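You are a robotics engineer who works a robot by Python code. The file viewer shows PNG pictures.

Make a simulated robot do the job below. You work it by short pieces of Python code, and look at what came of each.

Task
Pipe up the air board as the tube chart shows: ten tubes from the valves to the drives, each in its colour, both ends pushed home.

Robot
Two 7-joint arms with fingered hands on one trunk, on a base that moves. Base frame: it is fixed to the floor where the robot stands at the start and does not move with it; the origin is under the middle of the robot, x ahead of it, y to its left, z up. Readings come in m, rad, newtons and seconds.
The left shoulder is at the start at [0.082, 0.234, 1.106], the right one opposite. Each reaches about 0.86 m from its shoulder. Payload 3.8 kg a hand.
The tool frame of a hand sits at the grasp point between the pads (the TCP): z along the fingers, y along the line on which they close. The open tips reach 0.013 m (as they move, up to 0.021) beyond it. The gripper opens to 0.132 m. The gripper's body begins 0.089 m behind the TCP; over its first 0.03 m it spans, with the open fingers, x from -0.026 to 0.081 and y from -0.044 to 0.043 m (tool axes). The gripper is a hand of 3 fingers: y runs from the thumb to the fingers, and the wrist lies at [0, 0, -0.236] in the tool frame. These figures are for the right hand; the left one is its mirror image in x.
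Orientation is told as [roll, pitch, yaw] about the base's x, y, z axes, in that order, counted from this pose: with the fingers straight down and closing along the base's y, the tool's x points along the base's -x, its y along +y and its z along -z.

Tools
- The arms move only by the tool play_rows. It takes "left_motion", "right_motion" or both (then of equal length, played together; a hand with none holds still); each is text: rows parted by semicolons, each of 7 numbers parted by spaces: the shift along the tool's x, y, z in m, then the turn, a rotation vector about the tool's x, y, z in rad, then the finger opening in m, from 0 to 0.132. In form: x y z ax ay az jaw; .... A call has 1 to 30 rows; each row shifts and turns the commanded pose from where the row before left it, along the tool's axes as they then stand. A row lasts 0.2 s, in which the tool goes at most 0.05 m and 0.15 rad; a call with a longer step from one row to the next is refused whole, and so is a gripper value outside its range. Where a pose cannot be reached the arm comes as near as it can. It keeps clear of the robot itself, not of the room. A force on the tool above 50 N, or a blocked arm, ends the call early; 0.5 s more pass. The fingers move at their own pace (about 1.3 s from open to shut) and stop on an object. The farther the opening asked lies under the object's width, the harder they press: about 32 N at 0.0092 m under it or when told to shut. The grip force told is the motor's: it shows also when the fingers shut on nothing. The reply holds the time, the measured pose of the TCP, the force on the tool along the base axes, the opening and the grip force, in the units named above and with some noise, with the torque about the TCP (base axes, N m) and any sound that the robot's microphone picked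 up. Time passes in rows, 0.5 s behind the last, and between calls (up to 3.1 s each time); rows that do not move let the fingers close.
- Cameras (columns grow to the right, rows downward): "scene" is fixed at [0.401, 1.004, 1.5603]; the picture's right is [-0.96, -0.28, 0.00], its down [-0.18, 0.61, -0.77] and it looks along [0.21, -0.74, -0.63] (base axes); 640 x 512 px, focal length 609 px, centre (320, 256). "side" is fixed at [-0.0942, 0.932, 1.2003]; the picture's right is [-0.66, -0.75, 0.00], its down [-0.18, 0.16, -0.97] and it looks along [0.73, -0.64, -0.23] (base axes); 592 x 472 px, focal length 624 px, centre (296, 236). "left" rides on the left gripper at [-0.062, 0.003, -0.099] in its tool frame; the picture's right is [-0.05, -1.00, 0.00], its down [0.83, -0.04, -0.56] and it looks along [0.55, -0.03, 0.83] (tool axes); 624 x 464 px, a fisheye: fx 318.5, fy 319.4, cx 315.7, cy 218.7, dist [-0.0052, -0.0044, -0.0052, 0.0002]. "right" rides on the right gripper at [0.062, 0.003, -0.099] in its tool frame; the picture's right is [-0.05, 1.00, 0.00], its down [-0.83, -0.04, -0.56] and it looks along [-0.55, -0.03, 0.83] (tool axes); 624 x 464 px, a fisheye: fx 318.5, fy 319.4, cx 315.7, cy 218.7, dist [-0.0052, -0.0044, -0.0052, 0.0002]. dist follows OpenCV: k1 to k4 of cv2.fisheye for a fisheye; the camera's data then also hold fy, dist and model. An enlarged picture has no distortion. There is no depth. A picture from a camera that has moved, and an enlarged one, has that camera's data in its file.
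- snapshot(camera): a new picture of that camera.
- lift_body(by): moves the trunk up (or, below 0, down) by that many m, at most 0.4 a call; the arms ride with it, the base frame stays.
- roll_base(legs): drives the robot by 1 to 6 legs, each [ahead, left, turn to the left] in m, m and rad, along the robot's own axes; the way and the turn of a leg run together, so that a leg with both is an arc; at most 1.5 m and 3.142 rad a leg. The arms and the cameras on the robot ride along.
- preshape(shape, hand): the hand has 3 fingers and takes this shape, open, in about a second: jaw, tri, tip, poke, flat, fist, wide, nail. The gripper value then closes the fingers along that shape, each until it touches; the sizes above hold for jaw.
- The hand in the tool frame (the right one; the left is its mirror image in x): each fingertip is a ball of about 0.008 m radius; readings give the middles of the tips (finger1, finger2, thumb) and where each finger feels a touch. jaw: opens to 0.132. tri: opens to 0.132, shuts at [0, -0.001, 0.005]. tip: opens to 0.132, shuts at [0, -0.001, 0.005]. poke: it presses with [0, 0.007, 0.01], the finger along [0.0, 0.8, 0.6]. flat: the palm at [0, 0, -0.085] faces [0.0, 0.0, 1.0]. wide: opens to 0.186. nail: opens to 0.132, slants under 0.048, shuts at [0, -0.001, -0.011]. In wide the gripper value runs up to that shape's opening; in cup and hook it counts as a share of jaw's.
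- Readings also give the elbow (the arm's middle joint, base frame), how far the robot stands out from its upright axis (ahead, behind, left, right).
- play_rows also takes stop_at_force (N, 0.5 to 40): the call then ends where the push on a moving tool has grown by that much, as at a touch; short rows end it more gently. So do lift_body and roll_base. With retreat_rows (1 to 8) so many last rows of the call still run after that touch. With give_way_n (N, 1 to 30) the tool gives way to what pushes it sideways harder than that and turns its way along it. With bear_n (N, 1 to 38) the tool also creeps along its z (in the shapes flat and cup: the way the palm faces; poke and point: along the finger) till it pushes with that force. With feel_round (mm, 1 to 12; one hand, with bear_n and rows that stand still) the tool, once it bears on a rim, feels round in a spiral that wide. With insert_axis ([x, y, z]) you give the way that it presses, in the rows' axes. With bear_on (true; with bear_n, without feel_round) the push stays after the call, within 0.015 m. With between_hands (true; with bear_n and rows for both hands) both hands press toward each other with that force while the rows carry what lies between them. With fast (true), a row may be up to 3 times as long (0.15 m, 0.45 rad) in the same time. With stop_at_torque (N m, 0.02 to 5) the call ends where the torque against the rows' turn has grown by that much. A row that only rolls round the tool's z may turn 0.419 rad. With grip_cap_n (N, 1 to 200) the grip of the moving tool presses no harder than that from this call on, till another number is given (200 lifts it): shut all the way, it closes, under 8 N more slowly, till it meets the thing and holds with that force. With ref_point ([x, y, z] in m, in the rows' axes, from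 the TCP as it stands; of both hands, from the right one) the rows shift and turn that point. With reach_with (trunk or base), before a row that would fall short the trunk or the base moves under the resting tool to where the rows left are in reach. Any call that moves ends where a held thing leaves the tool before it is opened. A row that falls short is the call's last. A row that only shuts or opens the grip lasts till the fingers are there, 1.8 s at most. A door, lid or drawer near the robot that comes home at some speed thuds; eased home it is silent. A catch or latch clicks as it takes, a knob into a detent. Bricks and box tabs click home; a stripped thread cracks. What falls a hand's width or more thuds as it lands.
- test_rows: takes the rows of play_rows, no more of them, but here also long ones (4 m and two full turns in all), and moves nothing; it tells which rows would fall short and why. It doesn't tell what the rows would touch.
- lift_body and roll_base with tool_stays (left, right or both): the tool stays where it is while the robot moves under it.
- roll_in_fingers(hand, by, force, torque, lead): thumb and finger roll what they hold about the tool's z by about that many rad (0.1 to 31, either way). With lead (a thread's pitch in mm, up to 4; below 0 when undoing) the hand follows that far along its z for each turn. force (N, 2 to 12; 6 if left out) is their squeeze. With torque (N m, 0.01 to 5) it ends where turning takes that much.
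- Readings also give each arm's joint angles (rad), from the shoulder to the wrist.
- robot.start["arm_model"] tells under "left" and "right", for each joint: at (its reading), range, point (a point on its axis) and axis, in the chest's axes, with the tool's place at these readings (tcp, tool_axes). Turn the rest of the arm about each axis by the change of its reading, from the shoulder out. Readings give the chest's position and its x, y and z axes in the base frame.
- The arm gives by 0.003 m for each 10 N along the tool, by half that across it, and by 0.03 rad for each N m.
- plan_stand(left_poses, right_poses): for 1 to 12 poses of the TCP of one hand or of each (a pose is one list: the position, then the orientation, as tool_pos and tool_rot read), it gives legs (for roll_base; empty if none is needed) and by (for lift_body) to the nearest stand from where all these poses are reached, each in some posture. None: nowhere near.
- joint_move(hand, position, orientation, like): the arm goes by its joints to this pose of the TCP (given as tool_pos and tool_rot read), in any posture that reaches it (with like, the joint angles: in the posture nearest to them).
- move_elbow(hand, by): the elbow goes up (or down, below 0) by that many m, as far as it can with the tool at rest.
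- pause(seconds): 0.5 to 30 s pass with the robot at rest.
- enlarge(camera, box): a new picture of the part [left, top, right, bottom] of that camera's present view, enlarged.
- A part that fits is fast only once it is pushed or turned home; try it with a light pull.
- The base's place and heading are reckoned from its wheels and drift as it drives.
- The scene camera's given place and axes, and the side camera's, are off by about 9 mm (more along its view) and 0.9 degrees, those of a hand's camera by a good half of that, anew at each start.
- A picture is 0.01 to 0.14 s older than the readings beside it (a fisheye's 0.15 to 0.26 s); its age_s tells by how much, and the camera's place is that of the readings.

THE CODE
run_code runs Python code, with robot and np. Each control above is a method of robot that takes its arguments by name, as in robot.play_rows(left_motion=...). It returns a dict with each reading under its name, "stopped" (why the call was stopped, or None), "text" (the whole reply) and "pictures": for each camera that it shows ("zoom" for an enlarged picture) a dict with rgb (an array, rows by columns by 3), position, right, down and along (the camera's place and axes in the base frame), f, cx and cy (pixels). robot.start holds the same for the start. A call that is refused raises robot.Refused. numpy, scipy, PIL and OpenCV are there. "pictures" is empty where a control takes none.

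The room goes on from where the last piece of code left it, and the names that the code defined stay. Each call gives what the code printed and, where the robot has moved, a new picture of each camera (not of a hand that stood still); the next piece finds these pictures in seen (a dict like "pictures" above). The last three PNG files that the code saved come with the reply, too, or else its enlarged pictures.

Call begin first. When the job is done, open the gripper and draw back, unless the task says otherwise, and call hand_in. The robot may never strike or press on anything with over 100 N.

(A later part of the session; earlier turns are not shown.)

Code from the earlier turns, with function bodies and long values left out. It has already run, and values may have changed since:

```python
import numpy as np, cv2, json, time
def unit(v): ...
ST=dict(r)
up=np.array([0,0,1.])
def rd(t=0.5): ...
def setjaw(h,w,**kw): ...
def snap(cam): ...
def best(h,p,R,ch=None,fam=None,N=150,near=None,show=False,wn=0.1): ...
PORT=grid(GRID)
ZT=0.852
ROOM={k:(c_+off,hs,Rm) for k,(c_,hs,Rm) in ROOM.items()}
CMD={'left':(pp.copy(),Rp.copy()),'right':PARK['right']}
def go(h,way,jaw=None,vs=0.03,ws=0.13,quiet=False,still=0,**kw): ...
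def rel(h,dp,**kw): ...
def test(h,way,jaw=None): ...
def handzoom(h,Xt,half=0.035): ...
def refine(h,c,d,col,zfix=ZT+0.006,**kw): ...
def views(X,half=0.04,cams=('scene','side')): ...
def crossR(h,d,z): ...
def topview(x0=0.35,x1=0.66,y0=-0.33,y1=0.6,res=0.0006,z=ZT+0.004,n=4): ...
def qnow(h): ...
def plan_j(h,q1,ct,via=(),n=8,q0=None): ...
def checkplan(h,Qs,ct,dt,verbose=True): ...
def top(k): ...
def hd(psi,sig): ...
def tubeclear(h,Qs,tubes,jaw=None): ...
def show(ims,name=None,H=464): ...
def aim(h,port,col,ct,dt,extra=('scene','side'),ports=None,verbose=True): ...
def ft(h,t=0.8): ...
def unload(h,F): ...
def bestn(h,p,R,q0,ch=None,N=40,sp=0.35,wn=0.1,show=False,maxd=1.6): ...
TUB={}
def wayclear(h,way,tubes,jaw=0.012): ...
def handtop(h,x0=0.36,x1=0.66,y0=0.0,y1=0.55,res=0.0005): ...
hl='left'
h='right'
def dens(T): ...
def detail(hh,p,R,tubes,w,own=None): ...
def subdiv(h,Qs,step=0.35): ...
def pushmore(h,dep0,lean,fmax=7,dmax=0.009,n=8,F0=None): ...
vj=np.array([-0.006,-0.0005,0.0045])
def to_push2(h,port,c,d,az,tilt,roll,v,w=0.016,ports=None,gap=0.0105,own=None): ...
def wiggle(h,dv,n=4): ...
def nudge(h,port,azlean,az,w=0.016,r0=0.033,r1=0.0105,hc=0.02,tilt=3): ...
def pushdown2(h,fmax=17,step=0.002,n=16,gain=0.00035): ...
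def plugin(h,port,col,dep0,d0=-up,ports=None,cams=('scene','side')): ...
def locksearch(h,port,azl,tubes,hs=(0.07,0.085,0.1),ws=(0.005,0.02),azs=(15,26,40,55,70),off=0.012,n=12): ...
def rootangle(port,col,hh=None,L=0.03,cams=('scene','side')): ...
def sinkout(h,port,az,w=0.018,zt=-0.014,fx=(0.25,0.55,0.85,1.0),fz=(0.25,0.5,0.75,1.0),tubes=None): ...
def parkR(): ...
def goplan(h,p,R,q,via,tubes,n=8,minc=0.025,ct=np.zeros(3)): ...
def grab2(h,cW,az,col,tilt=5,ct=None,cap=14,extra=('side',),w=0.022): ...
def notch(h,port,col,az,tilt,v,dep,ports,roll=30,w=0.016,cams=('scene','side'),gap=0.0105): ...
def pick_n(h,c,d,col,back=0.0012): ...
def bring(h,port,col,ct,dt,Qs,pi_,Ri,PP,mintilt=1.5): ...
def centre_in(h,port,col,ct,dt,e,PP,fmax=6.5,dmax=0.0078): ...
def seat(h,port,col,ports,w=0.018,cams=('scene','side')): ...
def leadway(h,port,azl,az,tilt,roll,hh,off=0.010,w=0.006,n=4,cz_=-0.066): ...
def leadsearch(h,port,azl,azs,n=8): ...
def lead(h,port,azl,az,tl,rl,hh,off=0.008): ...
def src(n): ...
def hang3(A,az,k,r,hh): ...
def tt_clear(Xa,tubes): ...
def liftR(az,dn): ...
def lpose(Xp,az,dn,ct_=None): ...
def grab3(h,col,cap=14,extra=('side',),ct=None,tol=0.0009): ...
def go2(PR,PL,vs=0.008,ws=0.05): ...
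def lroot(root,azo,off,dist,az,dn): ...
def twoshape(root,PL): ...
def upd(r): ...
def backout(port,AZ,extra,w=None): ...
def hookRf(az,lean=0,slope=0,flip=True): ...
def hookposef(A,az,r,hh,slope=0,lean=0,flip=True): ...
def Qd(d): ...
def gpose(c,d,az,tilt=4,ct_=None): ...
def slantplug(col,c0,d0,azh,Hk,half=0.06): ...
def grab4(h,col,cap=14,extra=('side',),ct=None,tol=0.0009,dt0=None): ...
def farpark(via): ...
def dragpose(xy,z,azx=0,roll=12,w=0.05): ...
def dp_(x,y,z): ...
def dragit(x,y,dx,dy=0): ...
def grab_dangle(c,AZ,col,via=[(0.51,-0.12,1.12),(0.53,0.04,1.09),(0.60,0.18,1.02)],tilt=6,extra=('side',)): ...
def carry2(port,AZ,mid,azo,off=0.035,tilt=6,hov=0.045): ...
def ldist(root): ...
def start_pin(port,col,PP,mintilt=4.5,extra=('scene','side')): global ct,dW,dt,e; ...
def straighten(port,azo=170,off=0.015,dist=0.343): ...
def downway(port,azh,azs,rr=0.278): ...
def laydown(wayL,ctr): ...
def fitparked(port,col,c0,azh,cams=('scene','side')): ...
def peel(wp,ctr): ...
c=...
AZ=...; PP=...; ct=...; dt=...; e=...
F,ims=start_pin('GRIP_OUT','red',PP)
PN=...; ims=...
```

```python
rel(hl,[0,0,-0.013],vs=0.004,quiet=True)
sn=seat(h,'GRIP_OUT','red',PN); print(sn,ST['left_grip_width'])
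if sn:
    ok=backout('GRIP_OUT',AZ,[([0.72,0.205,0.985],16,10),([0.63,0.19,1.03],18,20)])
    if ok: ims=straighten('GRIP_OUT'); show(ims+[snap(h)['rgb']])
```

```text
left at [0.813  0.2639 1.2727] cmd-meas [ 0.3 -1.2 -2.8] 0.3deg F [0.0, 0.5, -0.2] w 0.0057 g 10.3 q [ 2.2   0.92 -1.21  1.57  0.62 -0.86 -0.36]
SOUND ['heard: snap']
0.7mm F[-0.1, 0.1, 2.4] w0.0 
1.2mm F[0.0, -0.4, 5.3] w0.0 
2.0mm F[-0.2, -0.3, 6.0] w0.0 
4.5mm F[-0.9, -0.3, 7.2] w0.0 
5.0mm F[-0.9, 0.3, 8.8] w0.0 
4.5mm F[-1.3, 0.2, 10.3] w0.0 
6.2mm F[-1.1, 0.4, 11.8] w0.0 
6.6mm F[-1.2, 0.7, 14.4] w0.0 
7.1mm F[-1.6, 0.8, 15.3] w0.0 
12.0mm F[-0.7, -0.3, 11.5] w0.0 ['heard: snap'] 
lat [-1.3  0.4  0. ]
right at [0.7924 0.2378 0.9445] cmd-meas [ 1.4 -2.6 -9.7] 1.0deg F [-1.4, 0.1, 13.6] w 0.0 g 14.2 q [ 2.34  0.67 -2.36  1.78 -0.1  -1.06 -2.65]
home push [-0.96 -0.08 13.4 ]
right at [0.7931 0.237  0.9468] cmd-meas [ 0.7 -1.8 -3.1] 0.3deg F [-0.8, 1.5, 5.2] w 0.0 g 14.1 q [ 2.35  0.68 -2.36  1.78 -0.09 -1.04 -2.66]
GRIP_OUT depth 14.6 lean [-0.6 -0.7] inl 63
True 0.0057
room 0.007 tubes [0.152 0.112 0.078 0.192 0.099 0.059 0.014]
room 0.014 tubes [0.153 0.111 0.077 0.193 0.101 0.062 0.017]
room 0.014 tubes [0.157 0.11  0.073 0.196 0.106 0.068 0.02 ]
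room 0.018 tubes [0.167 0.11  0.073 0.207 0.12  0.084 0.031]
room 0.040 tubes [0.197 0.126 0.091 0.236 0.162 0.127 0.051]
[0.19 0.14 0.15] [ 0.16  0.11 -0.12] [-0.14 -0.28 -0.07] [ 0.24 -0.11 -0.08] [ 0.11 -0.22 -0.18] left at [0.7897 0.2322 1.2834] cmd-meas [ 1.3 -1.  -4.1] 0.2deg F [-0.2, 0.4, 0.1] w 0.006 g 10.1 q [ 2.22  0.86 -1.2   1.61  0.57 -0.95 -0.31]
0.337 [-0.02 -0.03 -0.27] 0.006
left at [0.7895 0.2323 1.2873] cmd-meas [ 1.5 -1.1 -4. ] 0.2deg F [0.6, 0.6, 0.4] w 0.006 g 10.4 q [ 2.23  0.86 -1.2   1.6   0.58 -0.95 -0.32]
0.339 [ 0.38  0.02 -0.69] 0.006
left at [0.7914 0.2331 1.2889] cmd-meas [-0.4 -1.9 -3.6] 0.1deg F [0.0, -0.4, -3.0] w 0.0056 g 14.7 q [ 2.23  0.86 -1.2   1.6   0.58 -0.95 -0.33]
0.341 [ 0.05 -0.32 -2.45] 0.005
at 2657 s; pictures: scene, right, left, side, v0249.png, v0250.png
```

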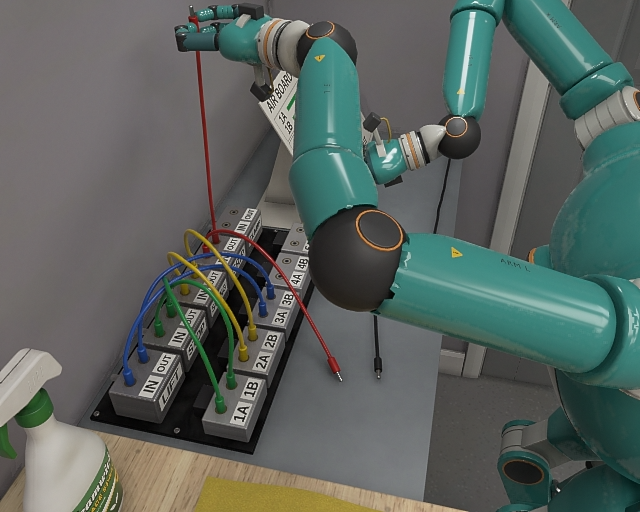

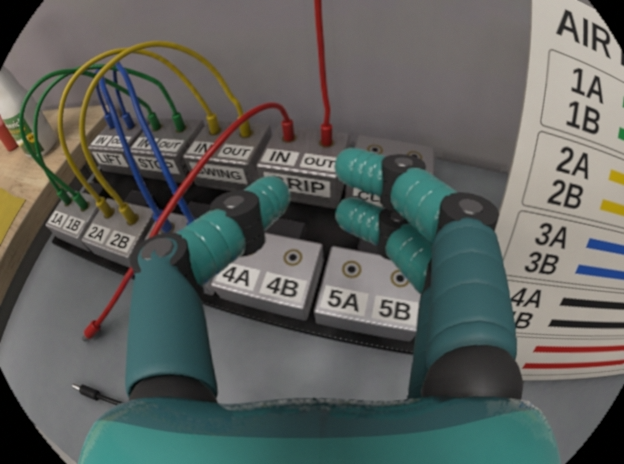

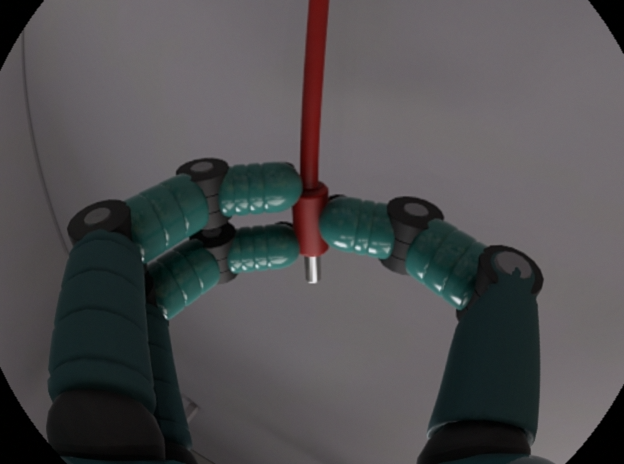

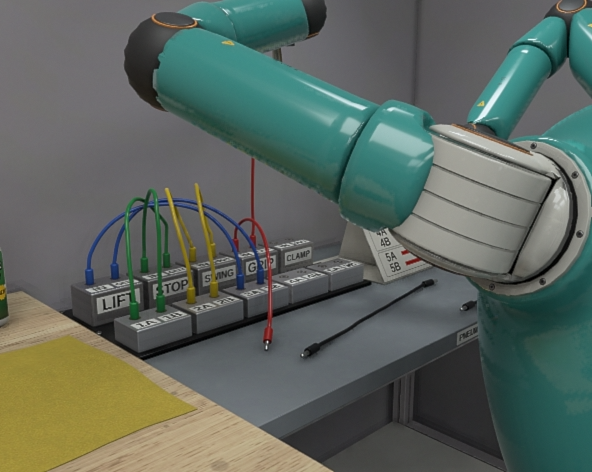

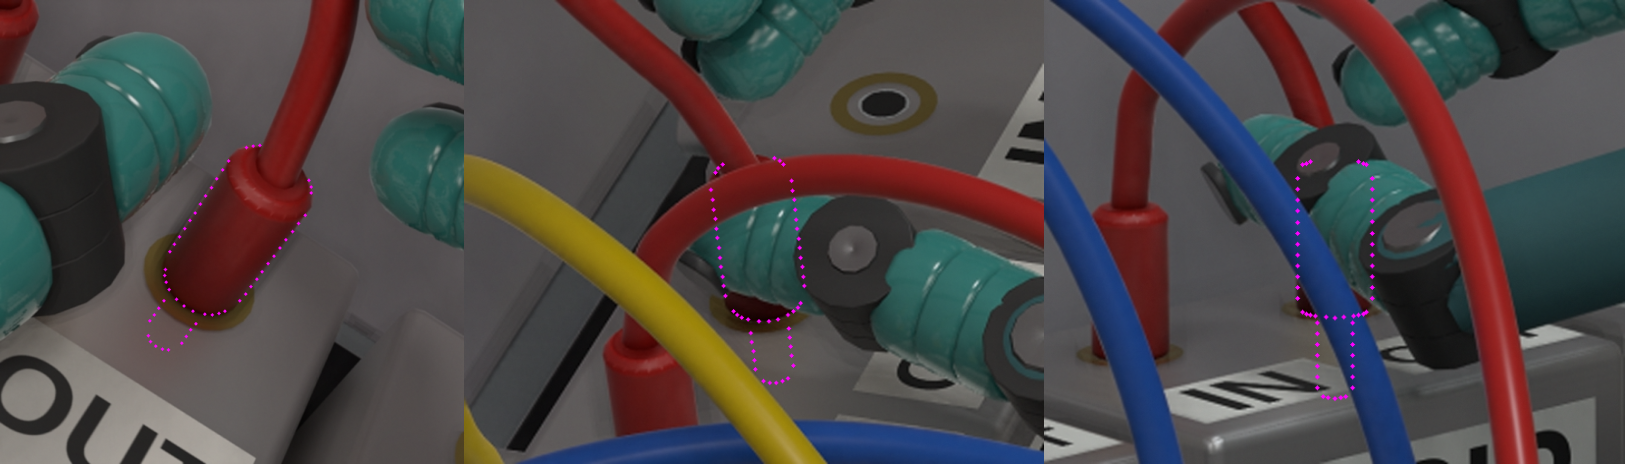

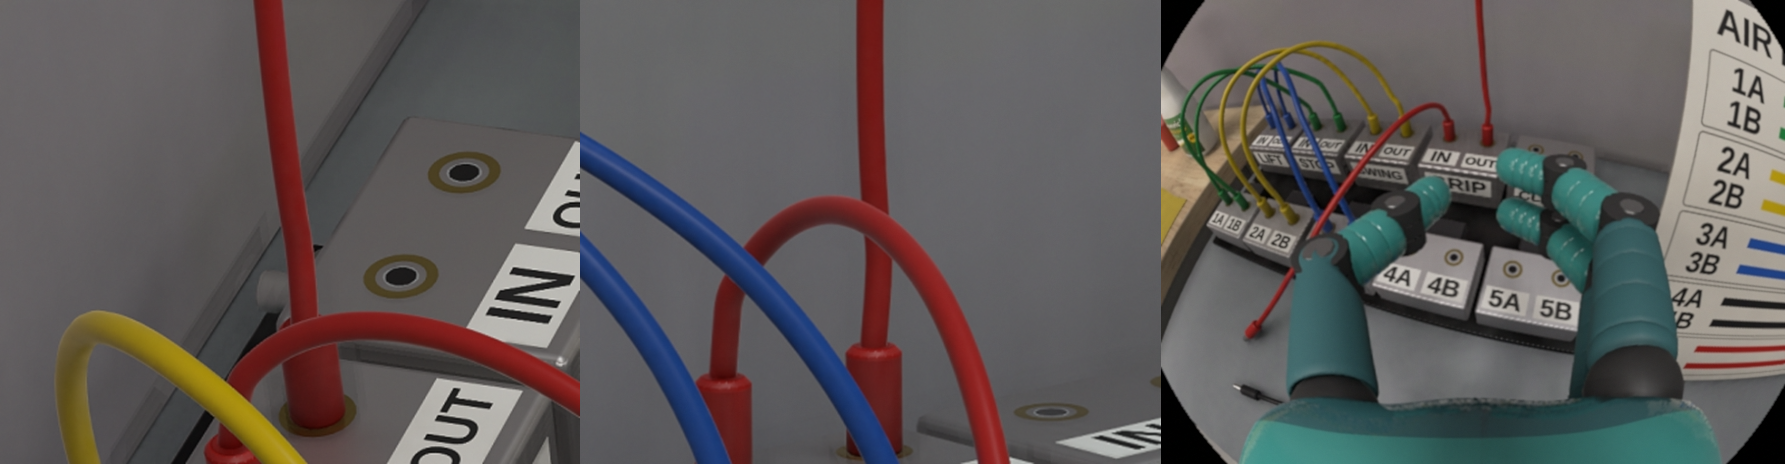

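```python
rel(hl,[0,0,-0.006],vs=0.003,quiet=True)
ok=farpark([(0.56,0.08,1.08),(0.51,-0.12,1.12)])
t_=top('GRIP_OUT'); T_={k:TUB[k] for k in ('r_1','b_b')}
for azh in (152,155,158):
    for z_,dn in ((0.856,90),(0.87,110),(0.895,110)):
        P=lpose(np.r_[(t_+hd(azh,0)*0.283)[:2],z_],145,dn); q=bestn(hl,*P,np.array([2.3,1.0,-1.9,1.9,1.85,-1.1,2.2]))
        print(azh,z_,dn,np.round(P[0],3),detail(hl,*P,T_,0.02),None if q is None else (np.round(q,2)))
```

```text
left at [0.7893 0.2321 1.2835] cmd-meas [ 1.7 -0.9 -4.2] 0.1deg F [0.6, -0.1, 0.7] w 0.0046 g 10.5 q [ 2.22  0.86 -1.2   1.61  0.57 -0.96 -0.32]
[ 2.4   2.49 -1.55  1.99 -1.29  1.06 -1.63] marg 0.07 arm 0.058 all 0.051
clear 0.045 other 0.148 tubes 0.116
right at [ 0.5202 -0.2706  1.1296] cmd-meas [-0.2  0.6  0.4] 0.3deg F [0.0, 0.1, -0.4] w 0.0175 g 0.0 q [ 2.31  2.49 -1.51  1.98 -1.24  1.01 -1.66]
152 0.856 90 [0.551 0.366 0.847] r_1 cam 4 | b_b cam 39 | table F1tip -1 [ 2.27  0.95 -1.9   1.94  1.8  -1.08  2.29]
152 0.87 110 [0.553 0.364 0.863] r_1 F1tip 2 | b_b cam 80 | table F1tip 9 [ 2.26  1.14 -1.89  2.24  1.34 -0.89  2.62]
152 0.895 110 [0.553 0.364 0.888] r_1 F2tip -2 | b_b cam 88 | valves F2mid 30 [ 2.31  1.17 -1.87  2.24  1.42 -0.92  2.57]
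155 0.856 90 [0.544 0.353 0.847] r_1 F1mid 2 | b_b cam 46 | table F1tip -1 [ 2.28  0.91 -1.9   1.95  1.81 -1.07  2.33]
155 0.87 110 [0.547 0.351 0.863] r_1 F1mid -7 | b_b cam 85 | table F1tip 9 [ 2.28  1.09 -1.9   2.24  1.32 -0.89  2.68]
155 0.895 110 [0.547 0.351 0.888] r_1 F2mid 0 | b_b cam 93 | table F1tip 34 [ 2.3   1.13 -1.85  2.25  1.41 -0.93  2.62]
158 0.856 90 [0.539 0.339 0.847] r_1 F2kn -10 | b_b cam 54 | table F1tip -1 [ 2.29  0.87 -1.9   1.94  1.81 -1.06  2.37]
158 0.87 110 [0.541 0.337 0.863] r_1 F1mid 0 | b_b cam 90 | table F1tip 9 [ 2.29  1.05 -1.9   2.25  1.32 -0.89  2.73]
158 0.895 110 [0.541 0.337 0.888] r_1 F2mid 1 | b_b F2mid 93 | table F1tip 34 [ 2.34  1.08 -1.88  2.25  1.4  -0.92  2.68]
at 2668 s; pictures: scene, right, left, side
```

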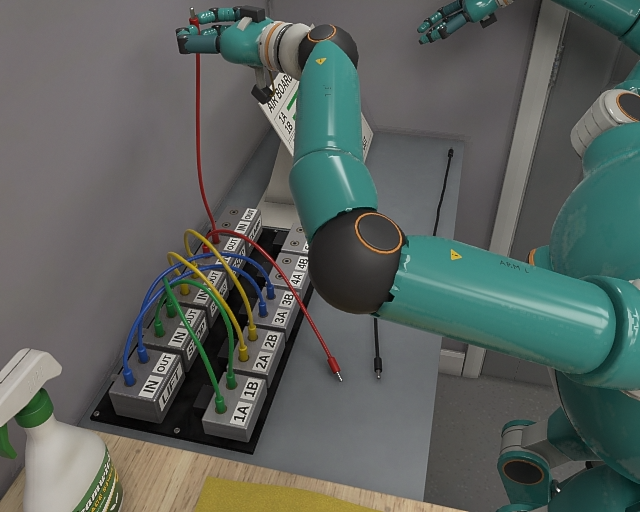

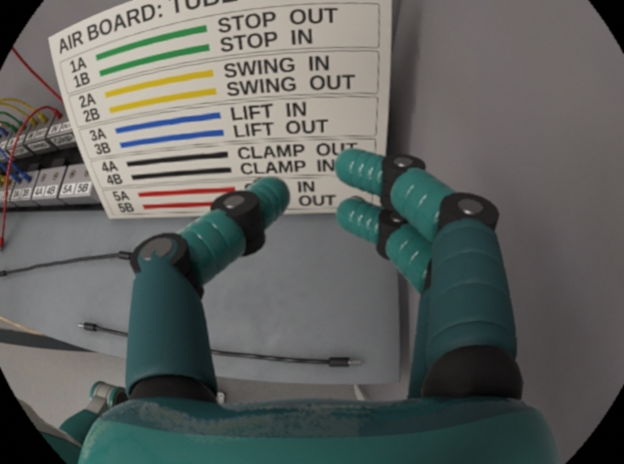

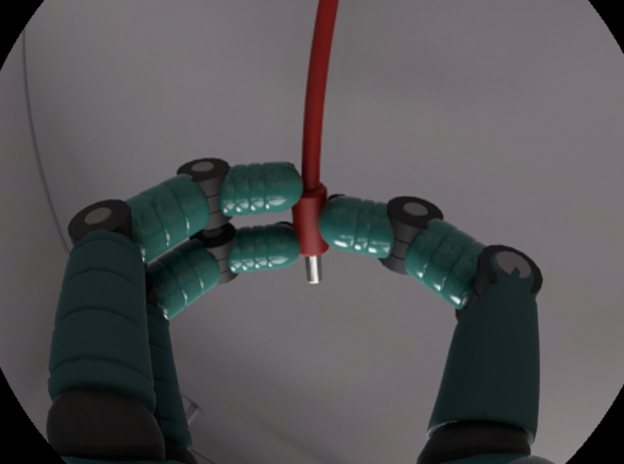

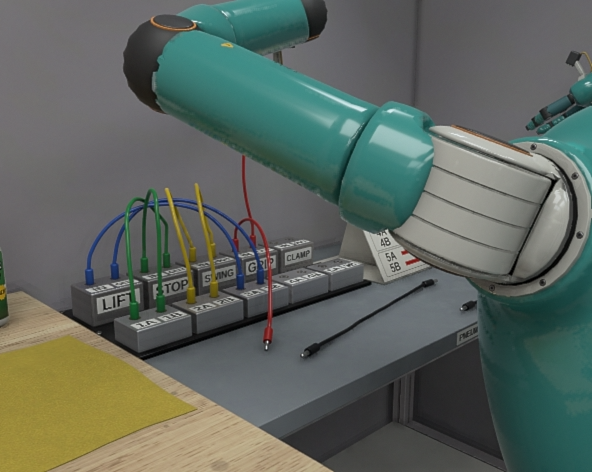

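```python
for azh in (153,156):
    for z_,dn in ((0.905,105),(0.912,115),(0.92,115)):
        P=lpose(np.r_[(t_+hd(azh,0)*0.29)[:2],z_],145,dn); q=bestn(hl,*P,np.array([2.3,1.0,-1.9,2.1,1.5,-1.0,2.5]))
        print(azh,z_,dn,np.round(P[0],3),detail(hl,*P,T_,0.022),None if q is None else (np.round(q,2)))
wayL=[lpose(t_+hd(155,0)*r_+[0,0,hh],az,dn) for r_,hh,az,dn in ((0.06,0.335,-5,10),(0.135,0.295,30,30),(0.205,0.225,70,55),(0.26,0.125,110,80),(0.285,0.04,135,100),(0.29,-0.02,145,113))]
print(test(hl,wayL)[:200]); wayclear(hl,wayL,[TUB['r_1'],TUB['b_b'],TUB['y_2']],jaw=0.008)
```

```text
153 0.905 105 [0.544 0.363 0.897] r_1 F2tip 9 | b_b cam 90 | valves F2mid 40 [ 2.36  1.13 -1.87  2.2   1.58 -0.97  2.49]
153 0.912 115 [0.545 0.363 0.905] r_1 F2tip 17 | b_b F2mid 105 | valves F2mid 47 [ 2.33  1.22 -1.86  2.33  1.32 -0.9   2.67]
153 0.92 115 [0.545 0.363 0.913] r_1 F2tip 23 | b_b F2mid 106 | valves F2mid 52 [ 2.31  1.24 -1.8   2.33  1.35 -0.94  2.64]
156 0.905 105 [0.538 0.35  0.897] r_1 F2mid 9 | b_b cam 96 | table F1tip 45 [ 2.33  1.1  -1.82  2.21  1.56 -1.    2.55]
156 0.912 115 [0.539 0.349 0.905] r_1 F2mid 18 | b_b F2mid 103 | table F1tip 51 [ 2.31  1.18 -1.82  2.34  1.31 -0.94  2.72]
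156 0.92 115 [0.539 0.349 0.913] r_1 F2mid 25 | b_b F2mid 103 | valves F2mid 57 [ 2.3   1.2  -1.78  2.34  1.34 -0.96  2.7 ]
every row is in reach
room 0.071 tubes [0.214 0.205 0.186]
room 0.120 tubes [0.228 0.222 0.2  ]
room 0.168 tubes [0.178 0.169 0.156]
room 0.165 tubes [0.11  0.102 0.1  ]
room 0.094 tubes [0.063 0.091 0.08 ]
room 0.054 tubes [0.022 0.096 0.079]
at 2668 s; pictures: scene, side
```

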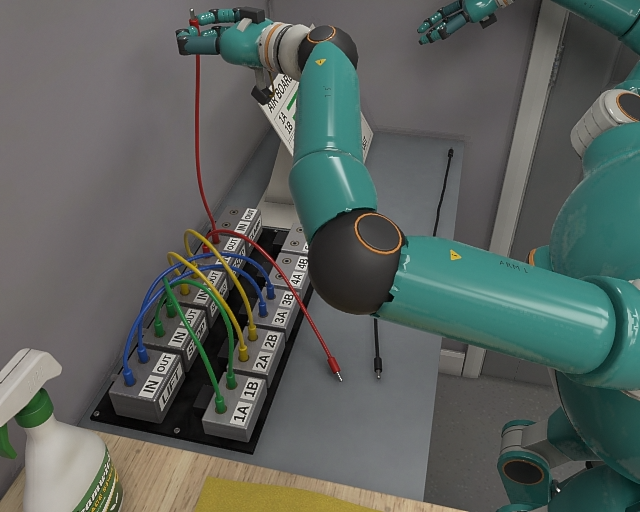

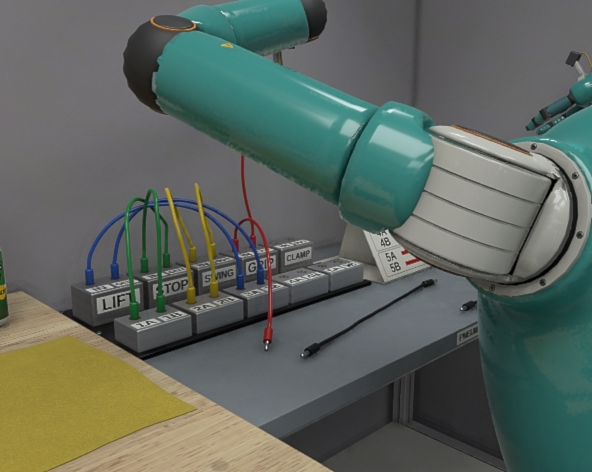

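```python
wayL[-1]=lpose(t_+hd(155,0)*0.288+[0,0,-0.032],145,116)
ims=[]
for P in wayL:
    r=go(hl,P,vs=0.01,ws=0.07,quiet=True); F,T=ft(hl,0.5); print(F,ST['left_grip_width']); ims.append(views(np.array([0.67,0.30,0.99]),0.16,('side',))[0]['rgb'])
    if r['stopped'] or np.linalg.norm(F)>2 or ST[hl+'_grip_width']<0.003: break
print(detail(hl,*CMD[hl],T_,0.022)); show(ims[3:]+[snap(hl)['rgb']])
```

```text
left at [0.7492 0.2567 1.2709] cmd-meas [ 2.2 -0.3 -4.3] 0.2deg F [0.1, 0.8, -0.9] w 0.0046 g 10.8 q [ 2.35  0.8  -1.24  1.69  0.66 -1.42 -0.2 ]
[-0.02  0.23 -0.2 ] 0.0046
left at [0.6789 0.291  1.2289] cmd-meas [ 2.8  1.1 -4.8] 0.4deg F [-0.4, 0.6, -0.1] w 0.0045 g 10.3 q [ 2.55  0.57 -1.36  1.43  1.08 -1.99  0.09]
[-0.23  0.07 -0.17] 0.0043
left at [0.6129 0.3203 1.1569] cmd-meas [ 1.7  1.7 -4.7] 0.2deg F [0.2, 0.6, -0.1] w 0.0044 g 10.5 q [ 2.7   0.51 -1.74  1.16  1.88 -2.01  0.66]
[-0.01  0.06 -0.15] 0.0044
left at [0.5619 0.3426 1.0555] cmd-meas [ 2.2  0.1 -3.7] 0.3deg F [0.1, -0.7, 0.0] w 0.0043 g 10.5 q [ 2.59  0.84 -1.76  1.57  2.19 -1.63  1.49]
[-0.27  0.39  0.07] 0.0039
left at [0.5417 0.352  0.9737] cmd-meas [ 1.9 -0.1 -6. ] 0.3deg F [-0.5, -0.2, 0.1] w 0.0039 g 10.4 q [ 2.55  1.12 -1.86  2.06  1.96 -1.1   2.11]
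[ 0.11  0.47 -0.05] 0.0039
left at [0.5396 0.3523 0.9015] cmd-meas [ 3.2  0.4 -4.4] 0.3deg F [0.6, 0.3, 0.4] w 0.0039 g 10.4 q [ 2.42  1.17 -1.98  2.35  1.25 -0.83  2.78]
[ 0.09  0.12 -0.48] 0.0039
r_1 F2mid 11 | b_b F2mid 102 | table F1tip 42
at 2685 s; pictures: scene, left, side, v0251.png
```

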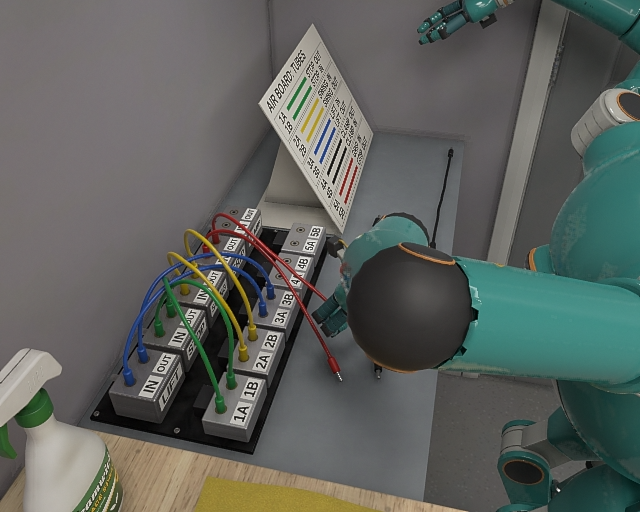

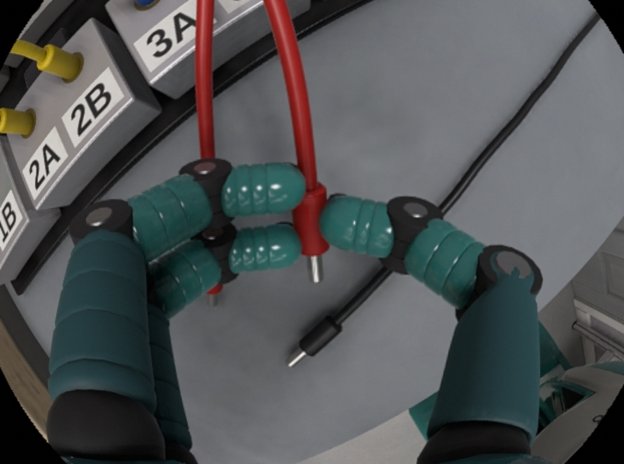

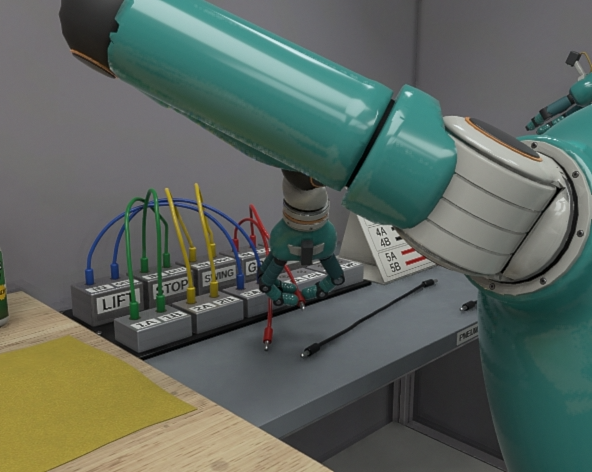

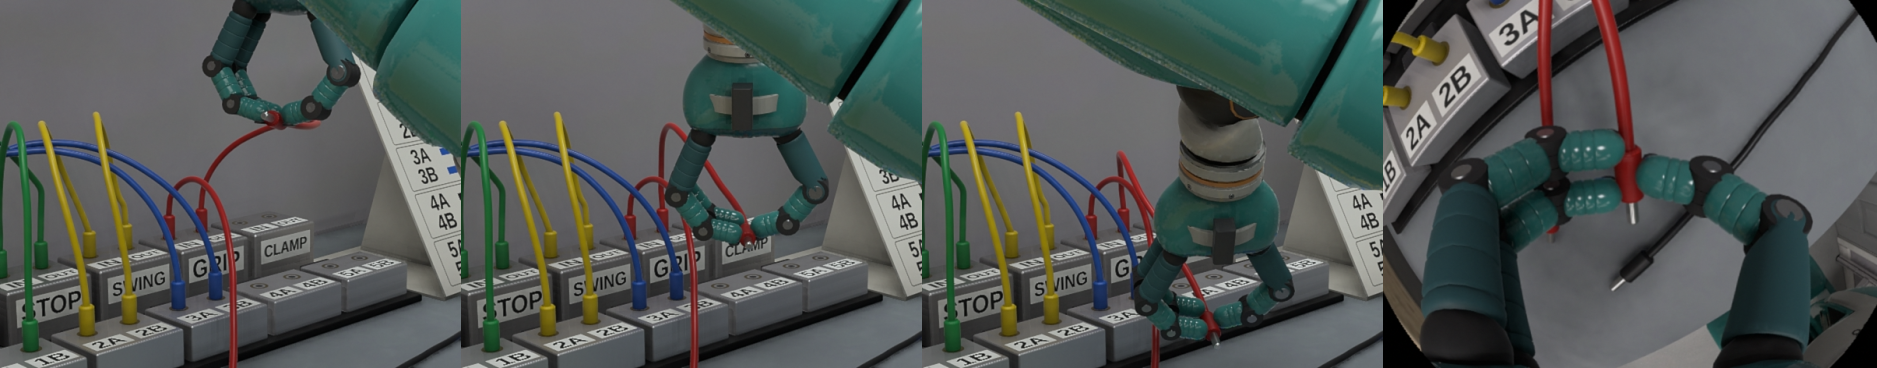

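```python
rel(hl,[0,0,-0.005],vs=0.004,quiet=True); setjaw(hl,0.022,grip_cap_n=200); rd(1.0); im0=snap(hl)['rgb']
Rl=CMD[hl][1]; rel(hl,-Rl[:,2]*0.03+[0,0,0.01],vs=0.008,quiet=True); rel(hl,[0,-0.04,0.1],vs=0.02,quiet=True); rd()
show([im0,snap(hl)['rgb']]+[P['rgb'] for P in views(np.array([0.66,0.31,0.93]),0.14)])
```

```text
left at [0.54   0.3528 0.8966] cmd-meas [ 2.8 -0.1 -4.5] 0.2deg F [0.9, 0.5, 0.4] w 0.0039 g 11.1 q [ 2.4   1.16 -1.98  2.35  1.23 -0.83  2.79]
left at [0.5298 0.3609 0.9339] cmd-meas [ 2.2 -0.6 -4.9] 0.2deg F [0.2, -0.3, -0.1] w 0.0216 g 0.1 q [ 2.51  1.24 -1.96  2.39  1.38 -0.86  2.7 ]
left at [0.5279 0.3227 1.0345] cmd-meas [ 4.1 -2.4 -5.5] 0.1deg F [1.0, -0.1, 0.3] w 0.0216 g 0.0 q [ 2.67  1.19 -1.78  2.24  1.77 -1.02  2.54]
at 2691 s; pictures: scene, left, side, v0252.png
```

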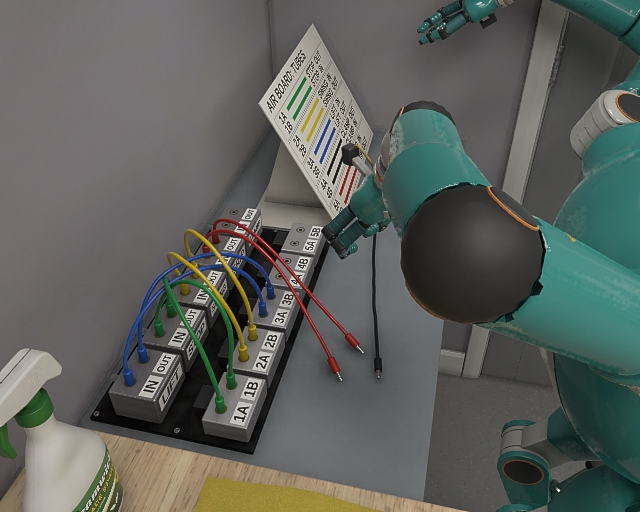

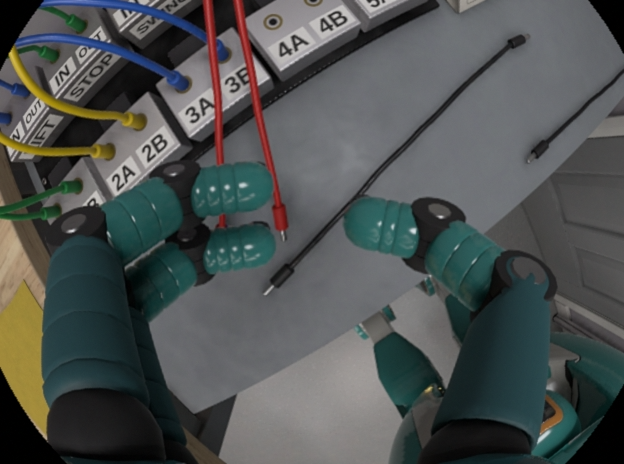

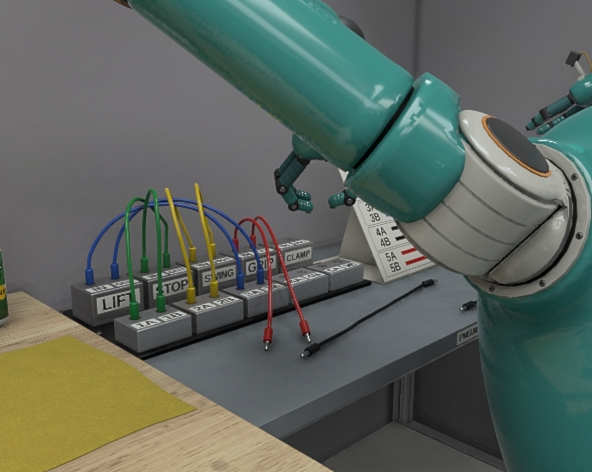

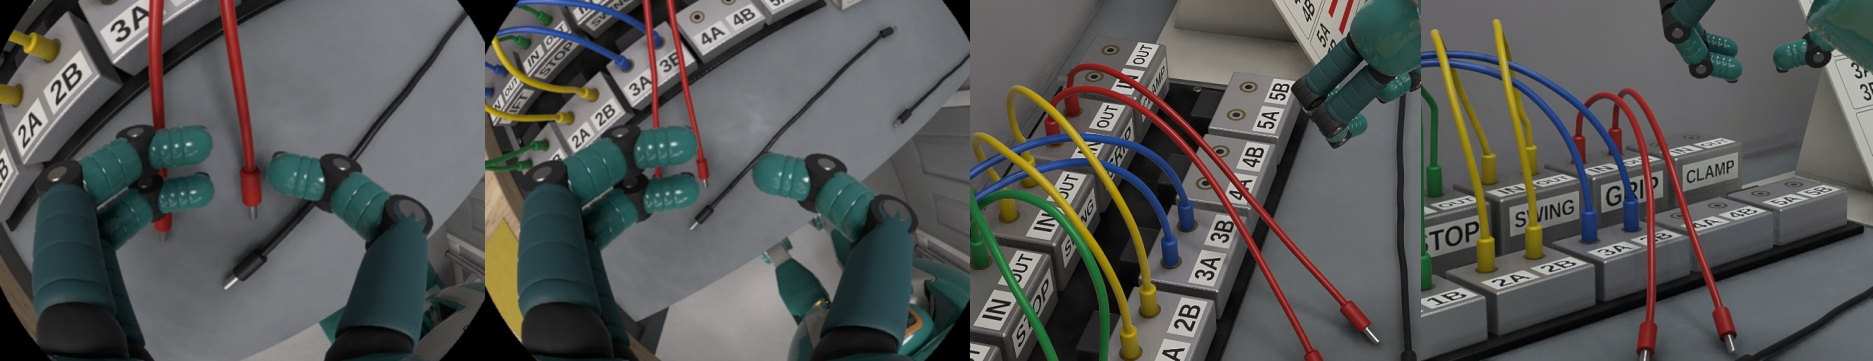

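```python
cr2,dr2,Xr2,ims=fitparked('GRIP_OUT','red',[0.524,0.352,0.868],150); TUB['r_2']=Xr2; print(np.round(Xr2[::2],3)); show(ims+[topview(0.38,0.64,-0.1,0.5,0.0006)])
c=np.array([0.548,0.025,0.856]); d=hd(-82,0); R=crossR(hl,d,-up); pp=np.array([c[0],c[1],ZT-0.008])
qd=best(hl,pp,R,fam=-1,near=np.array([2.1,-0.1,-1.2,0.8,1.5,-1.55,-1.5]),wn=0.05,show=True); q=best(hl,pp+[0,0,0.07],R,fam=-1,near=qd,wn=0.2,show=True); print(detail(hl,pp,R,{},0.018))
```

```text
plug red [0.52   0.3575 0.8656] [-0.7875  0.4088 -0.4613] inl 97 / 109 
[[0.798 0.233 0.936]
 [0.785 0.239 0.963]
 [0.76  0.25  0.977]
 [0.732 0.262 0.98 ]
 [0.704 0.274 0.974]
 [0.677 0.286 0.963]
 [0.651 0.297 0.949]
 [0.627 0.308 0.933]
 [0.603 0.319 0.917]
 [0.579 0.33  0.901]
 [0.554 0.341 0.886]
 [0.529 0.353 0.871]]
left [ 2.09 -0.17 -1.28  0.65  1.53 -1.54 -1.75] marg 0.23 clear 0.053 elbow [0.43 0.3  1.09]
left [ 2.2  -0.14 -1.18  0.64  1.55 -1.65 -1.76] marg 0.26 clear 0.041 elbow [0.43 0.3  1.13]
table F1tip -5
at 2691 s; pictures: v0253.png
```

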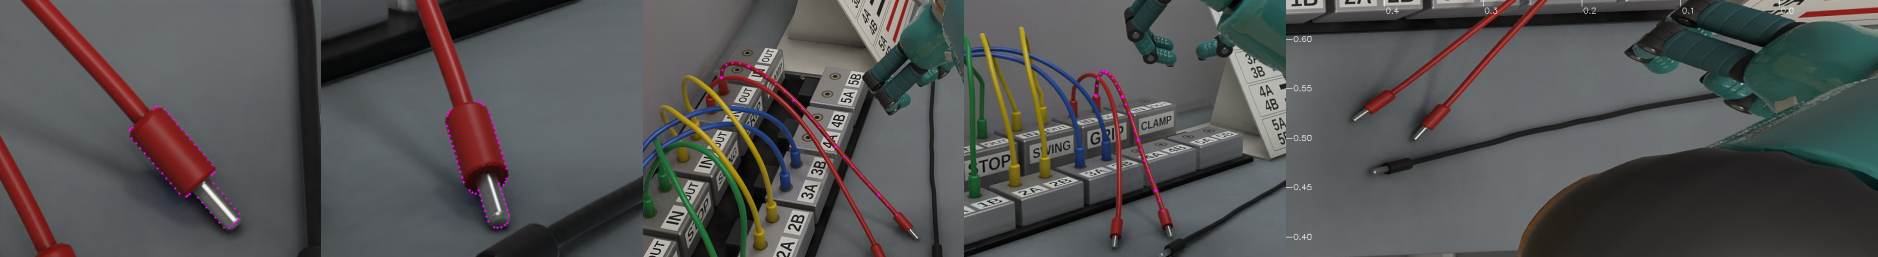

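```python
import inspect
a=snap('scene'); b=snap('side')
show([a['rgb'],b['rgb']])
```

```text
at 2691 s; pictures: v0254.png
```

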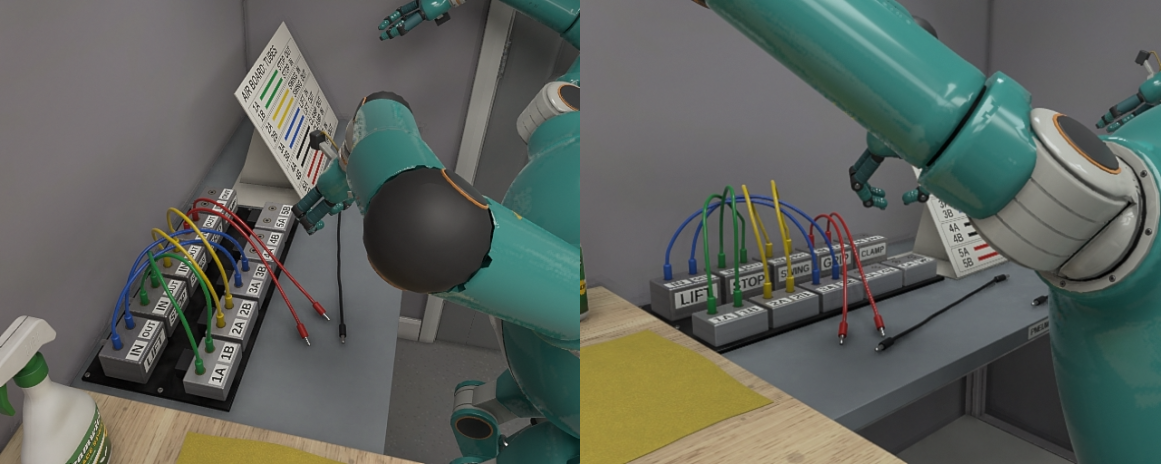

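```python
c=np.array([0.548,0.025,0.856]); d=hd(-82,0); R=crossR(hl,d,-up); pp=np.array([c[0],c[1],ZT-0.003])
print(np.round(qnow(hl),2))
qd=best(hl,pp,R,fam=-1,near=np.array([2.09,-0.17,-1.28,0.65,1.53,-1.54,-1.75]),wn=0.05,show=True); q=best(hl,pp+[0,0,0.08],R,fam=-1,near=qd,wn=0.2,show=True)
print(detail(hl,pp,R,TUB,0.018))
Qs=plan_j(hl,q,np.zeros(3),via=[(0.50,0.2,1.04)],n=6); print(checkplan(hl,Qs,np.zeros(3),np.array([-1.,0,0]),verbose=False),tubeclear(hl,Qs,list(TUB.values())))
print(ROOM)
```

```text
[ 2.67  1.19 -1.78  2.24  1.77 -1.02  2.54]
left [ 2.11 -0.17 -1.28  0.65  1.54 -1.54 -1.75] marg 0.24 clear 0.052 elbow [0.43 0.3  1.1 ]
left [ 2.23 -0.14 -1.16  0.63  1.55 -1.67 -1.76] marg 0.26 clear 0.038 elbow [0.42 0.3  1.14]
g_a cam 386 | b_a cam 278 | b_b cam 243 | g_b cam 411 | y_1 cam 353 | y_2 cam 324 | r_1 cam 230 | r_2 cam 210 | table F1tip 0
(np.float64(0.04942588395409291), np.float64(0.20946771885443985)) 0.12699645923880407
{'table': (array([0.638, 0.124, 0.809]), array([0.245, 0.5  , 0.043]), array([[ 0.9991, -0.042 ,  0.    ],
       [ 0.042 ,  0.9991,  0.    ],
       [ 0.    ,  0.    ,  1.    ]])), 'wall': (array([1.368, 0.324, 1.009]), array([0.5, 1.5, 1. ]), array([[ 0.9991, -0.042 ,  0.    ],
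       [ 0.042 ,  0.9991,  0.    ],
       [ 0.    ,  0.    ,  1.    ]])), 'wall2': (array([ 0.588, -0.876,  1.009]), array([1. , 0.5, 1. ]), array([[ 0.9991, -0.042 ,  0.    ],
       [ 0.042 ,  0.9991,  0.    ],
       [ 0.    ,  0.    ,  1.    ]])), 'valves': (array([0.653, 0.346, 0.869]), array([0.032, 0.228, 0.024]), array([[ 0.9991, -0.042 ,  0.    ],
       [ 0.042 ,  0.9991,  0.    ],
       [ 0.    ,  0.    ,  1.    ]])), 'drives': (array([0.783, 0.354, 0.879]), array([0.035, 0.228, 0.035]), array([[ 0.9991, -0.042 ,  0.    ],
       [ 0.042 ,  0.9991,  0.    ],
       [ 0.    ,  0.    ,  1.    ]])), 'wood': (array([0.5133, 1.0203, 0.7   ]), array([0.34 , 0.4  , 0.201]), array([[ 0.9991, -0.042 ,  0.    ],
       [ 0.042 ,  0.9991,  0.    ],
       [ 0.    ,  0.    ,  1.    ]])), 'bottle': (array([0.748, 0.754, 1.039]), array([0.06, 0.07, 0.14]), array([[ 0.9991, -0.042 ,  0.    ],
       [ 0.042 ,  0.9991,  0.    ],
       [ 0.    ,  0.    ,  1.    ]])), 'chart': (array([ 0.7  , -0.131,  0.984]), array([0.012, 0.228, 0.155]), array([[ 0.8768, -0.042 ,  0.479 ],
       [ 0.0368,  0.9991,  0.0201],
       [-0.4794,  0.    ,  0.8776]])), 'chartleg': (array([ 0.758, -0.131,  0.929]), array([0.05, 0.2 , 0.09]), array([[ 0.9991, -0.042 ,  0.    ],
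       [ 0.042 ,  0.9991,  0.    ],
       [ 0.    ,  0.    ,  1.    ]]))}
at 2691 s; pictures: none, as the robot has not moved
```

```python
setjaw(hl,0.018,grip_cap_n=200)
ok=goplan(hl,pp+[0,0,0.08],R,q,[(0.50,0.2,1.04)],list(TUB.values()),n=6)
rd(); im=handtop(hl,0.36,0.66,-0.15,0.3); show([im,snap(hl)['rgb']],H=600)
```

```text
clear 0.051 other 0.209 tubes 0.128
left at [0.5484 0.0257 0.929 ] cmd-meas [-0.4 -0.7 -0. ] 0.2deg F [0.0, 0.3, 0.1] w 0.0169 g 0.2 q [ 2.28 -0.12 -1.27  0.63  1.69 -1.63 -1.77]
at 2702 s; pictures: scene, left, side, v0255.png
```

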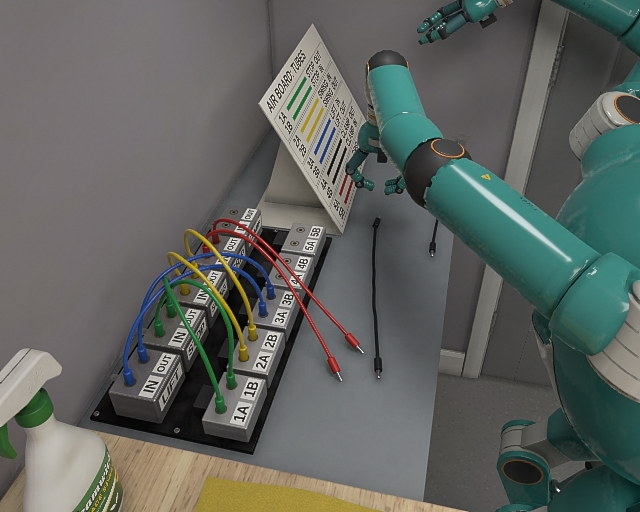

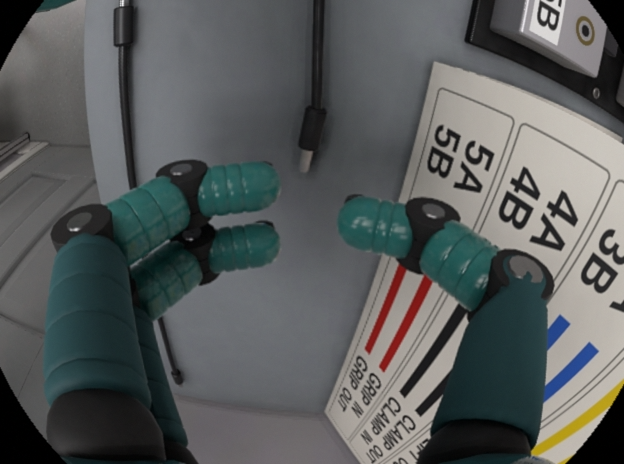

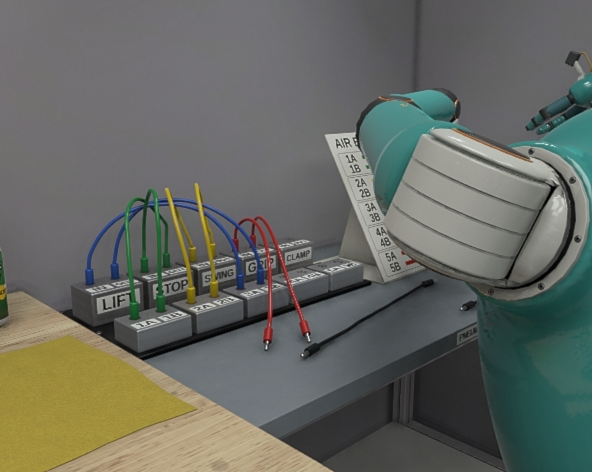

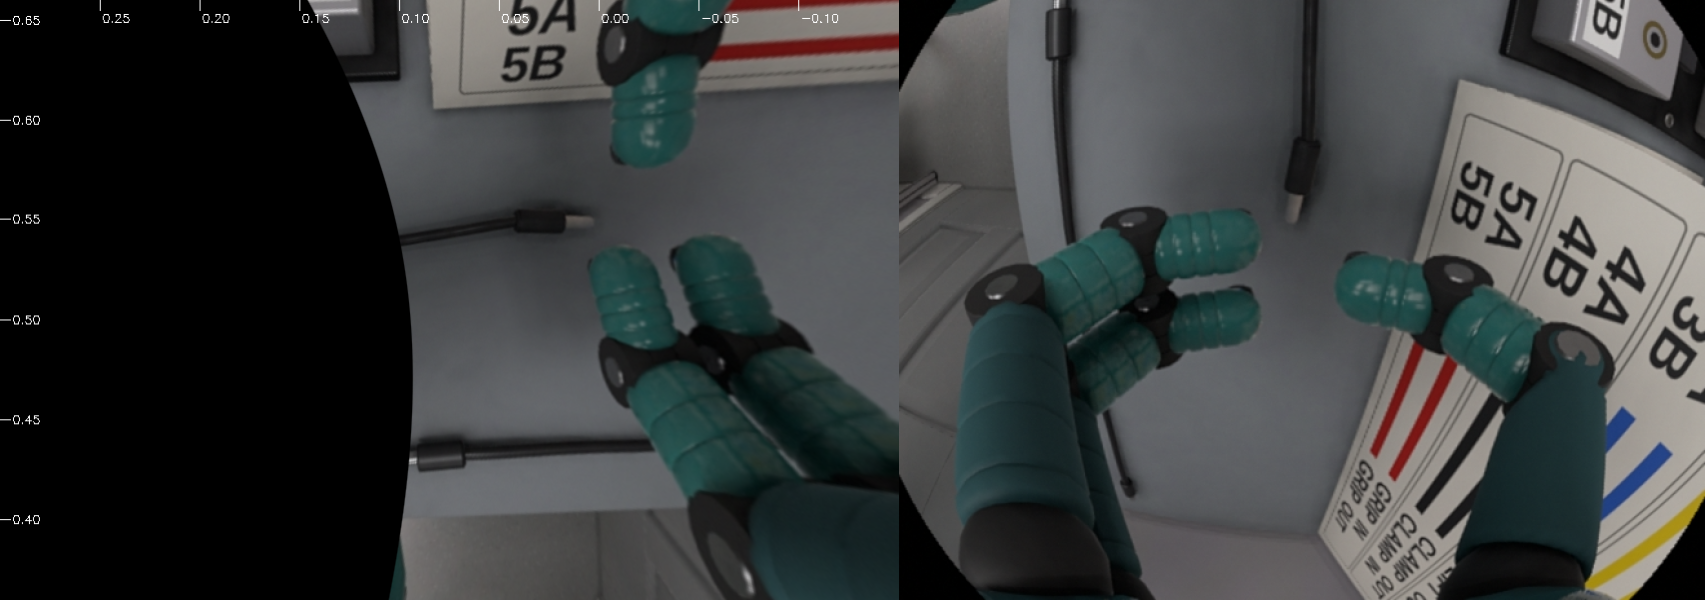

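```python
c=np.array([0.549,0.029,0.856]); d=hd(-88,0)
P=(np.array([c[0],c[1],ZT+0.019]),crossR(hl,d,-up)); print(test(hl,[P,(P[0]-[0,0,0.025],P[1])])[:200])
go(hl,P,still=2,quiet=True); rd()
c,d,im,inl=refine(hl,c,d,'black',zfix=0.856); d=unit([d[0],d[1],0]); print(c,d,inl); show([im])
```

```text
every row is in reach
plug black [0.5493 0.0276 0.856 ] [-0.0721 -0.9974  0.0033] inl 25 / 29 
shift [ 0.264  -1.4034  0.0024]
[0.5493 0.0276 0.856 ] [-0.0721 -0.9974  0.    ] 25
at 2703 s; pictures: scene, left, side, v0256.png
```

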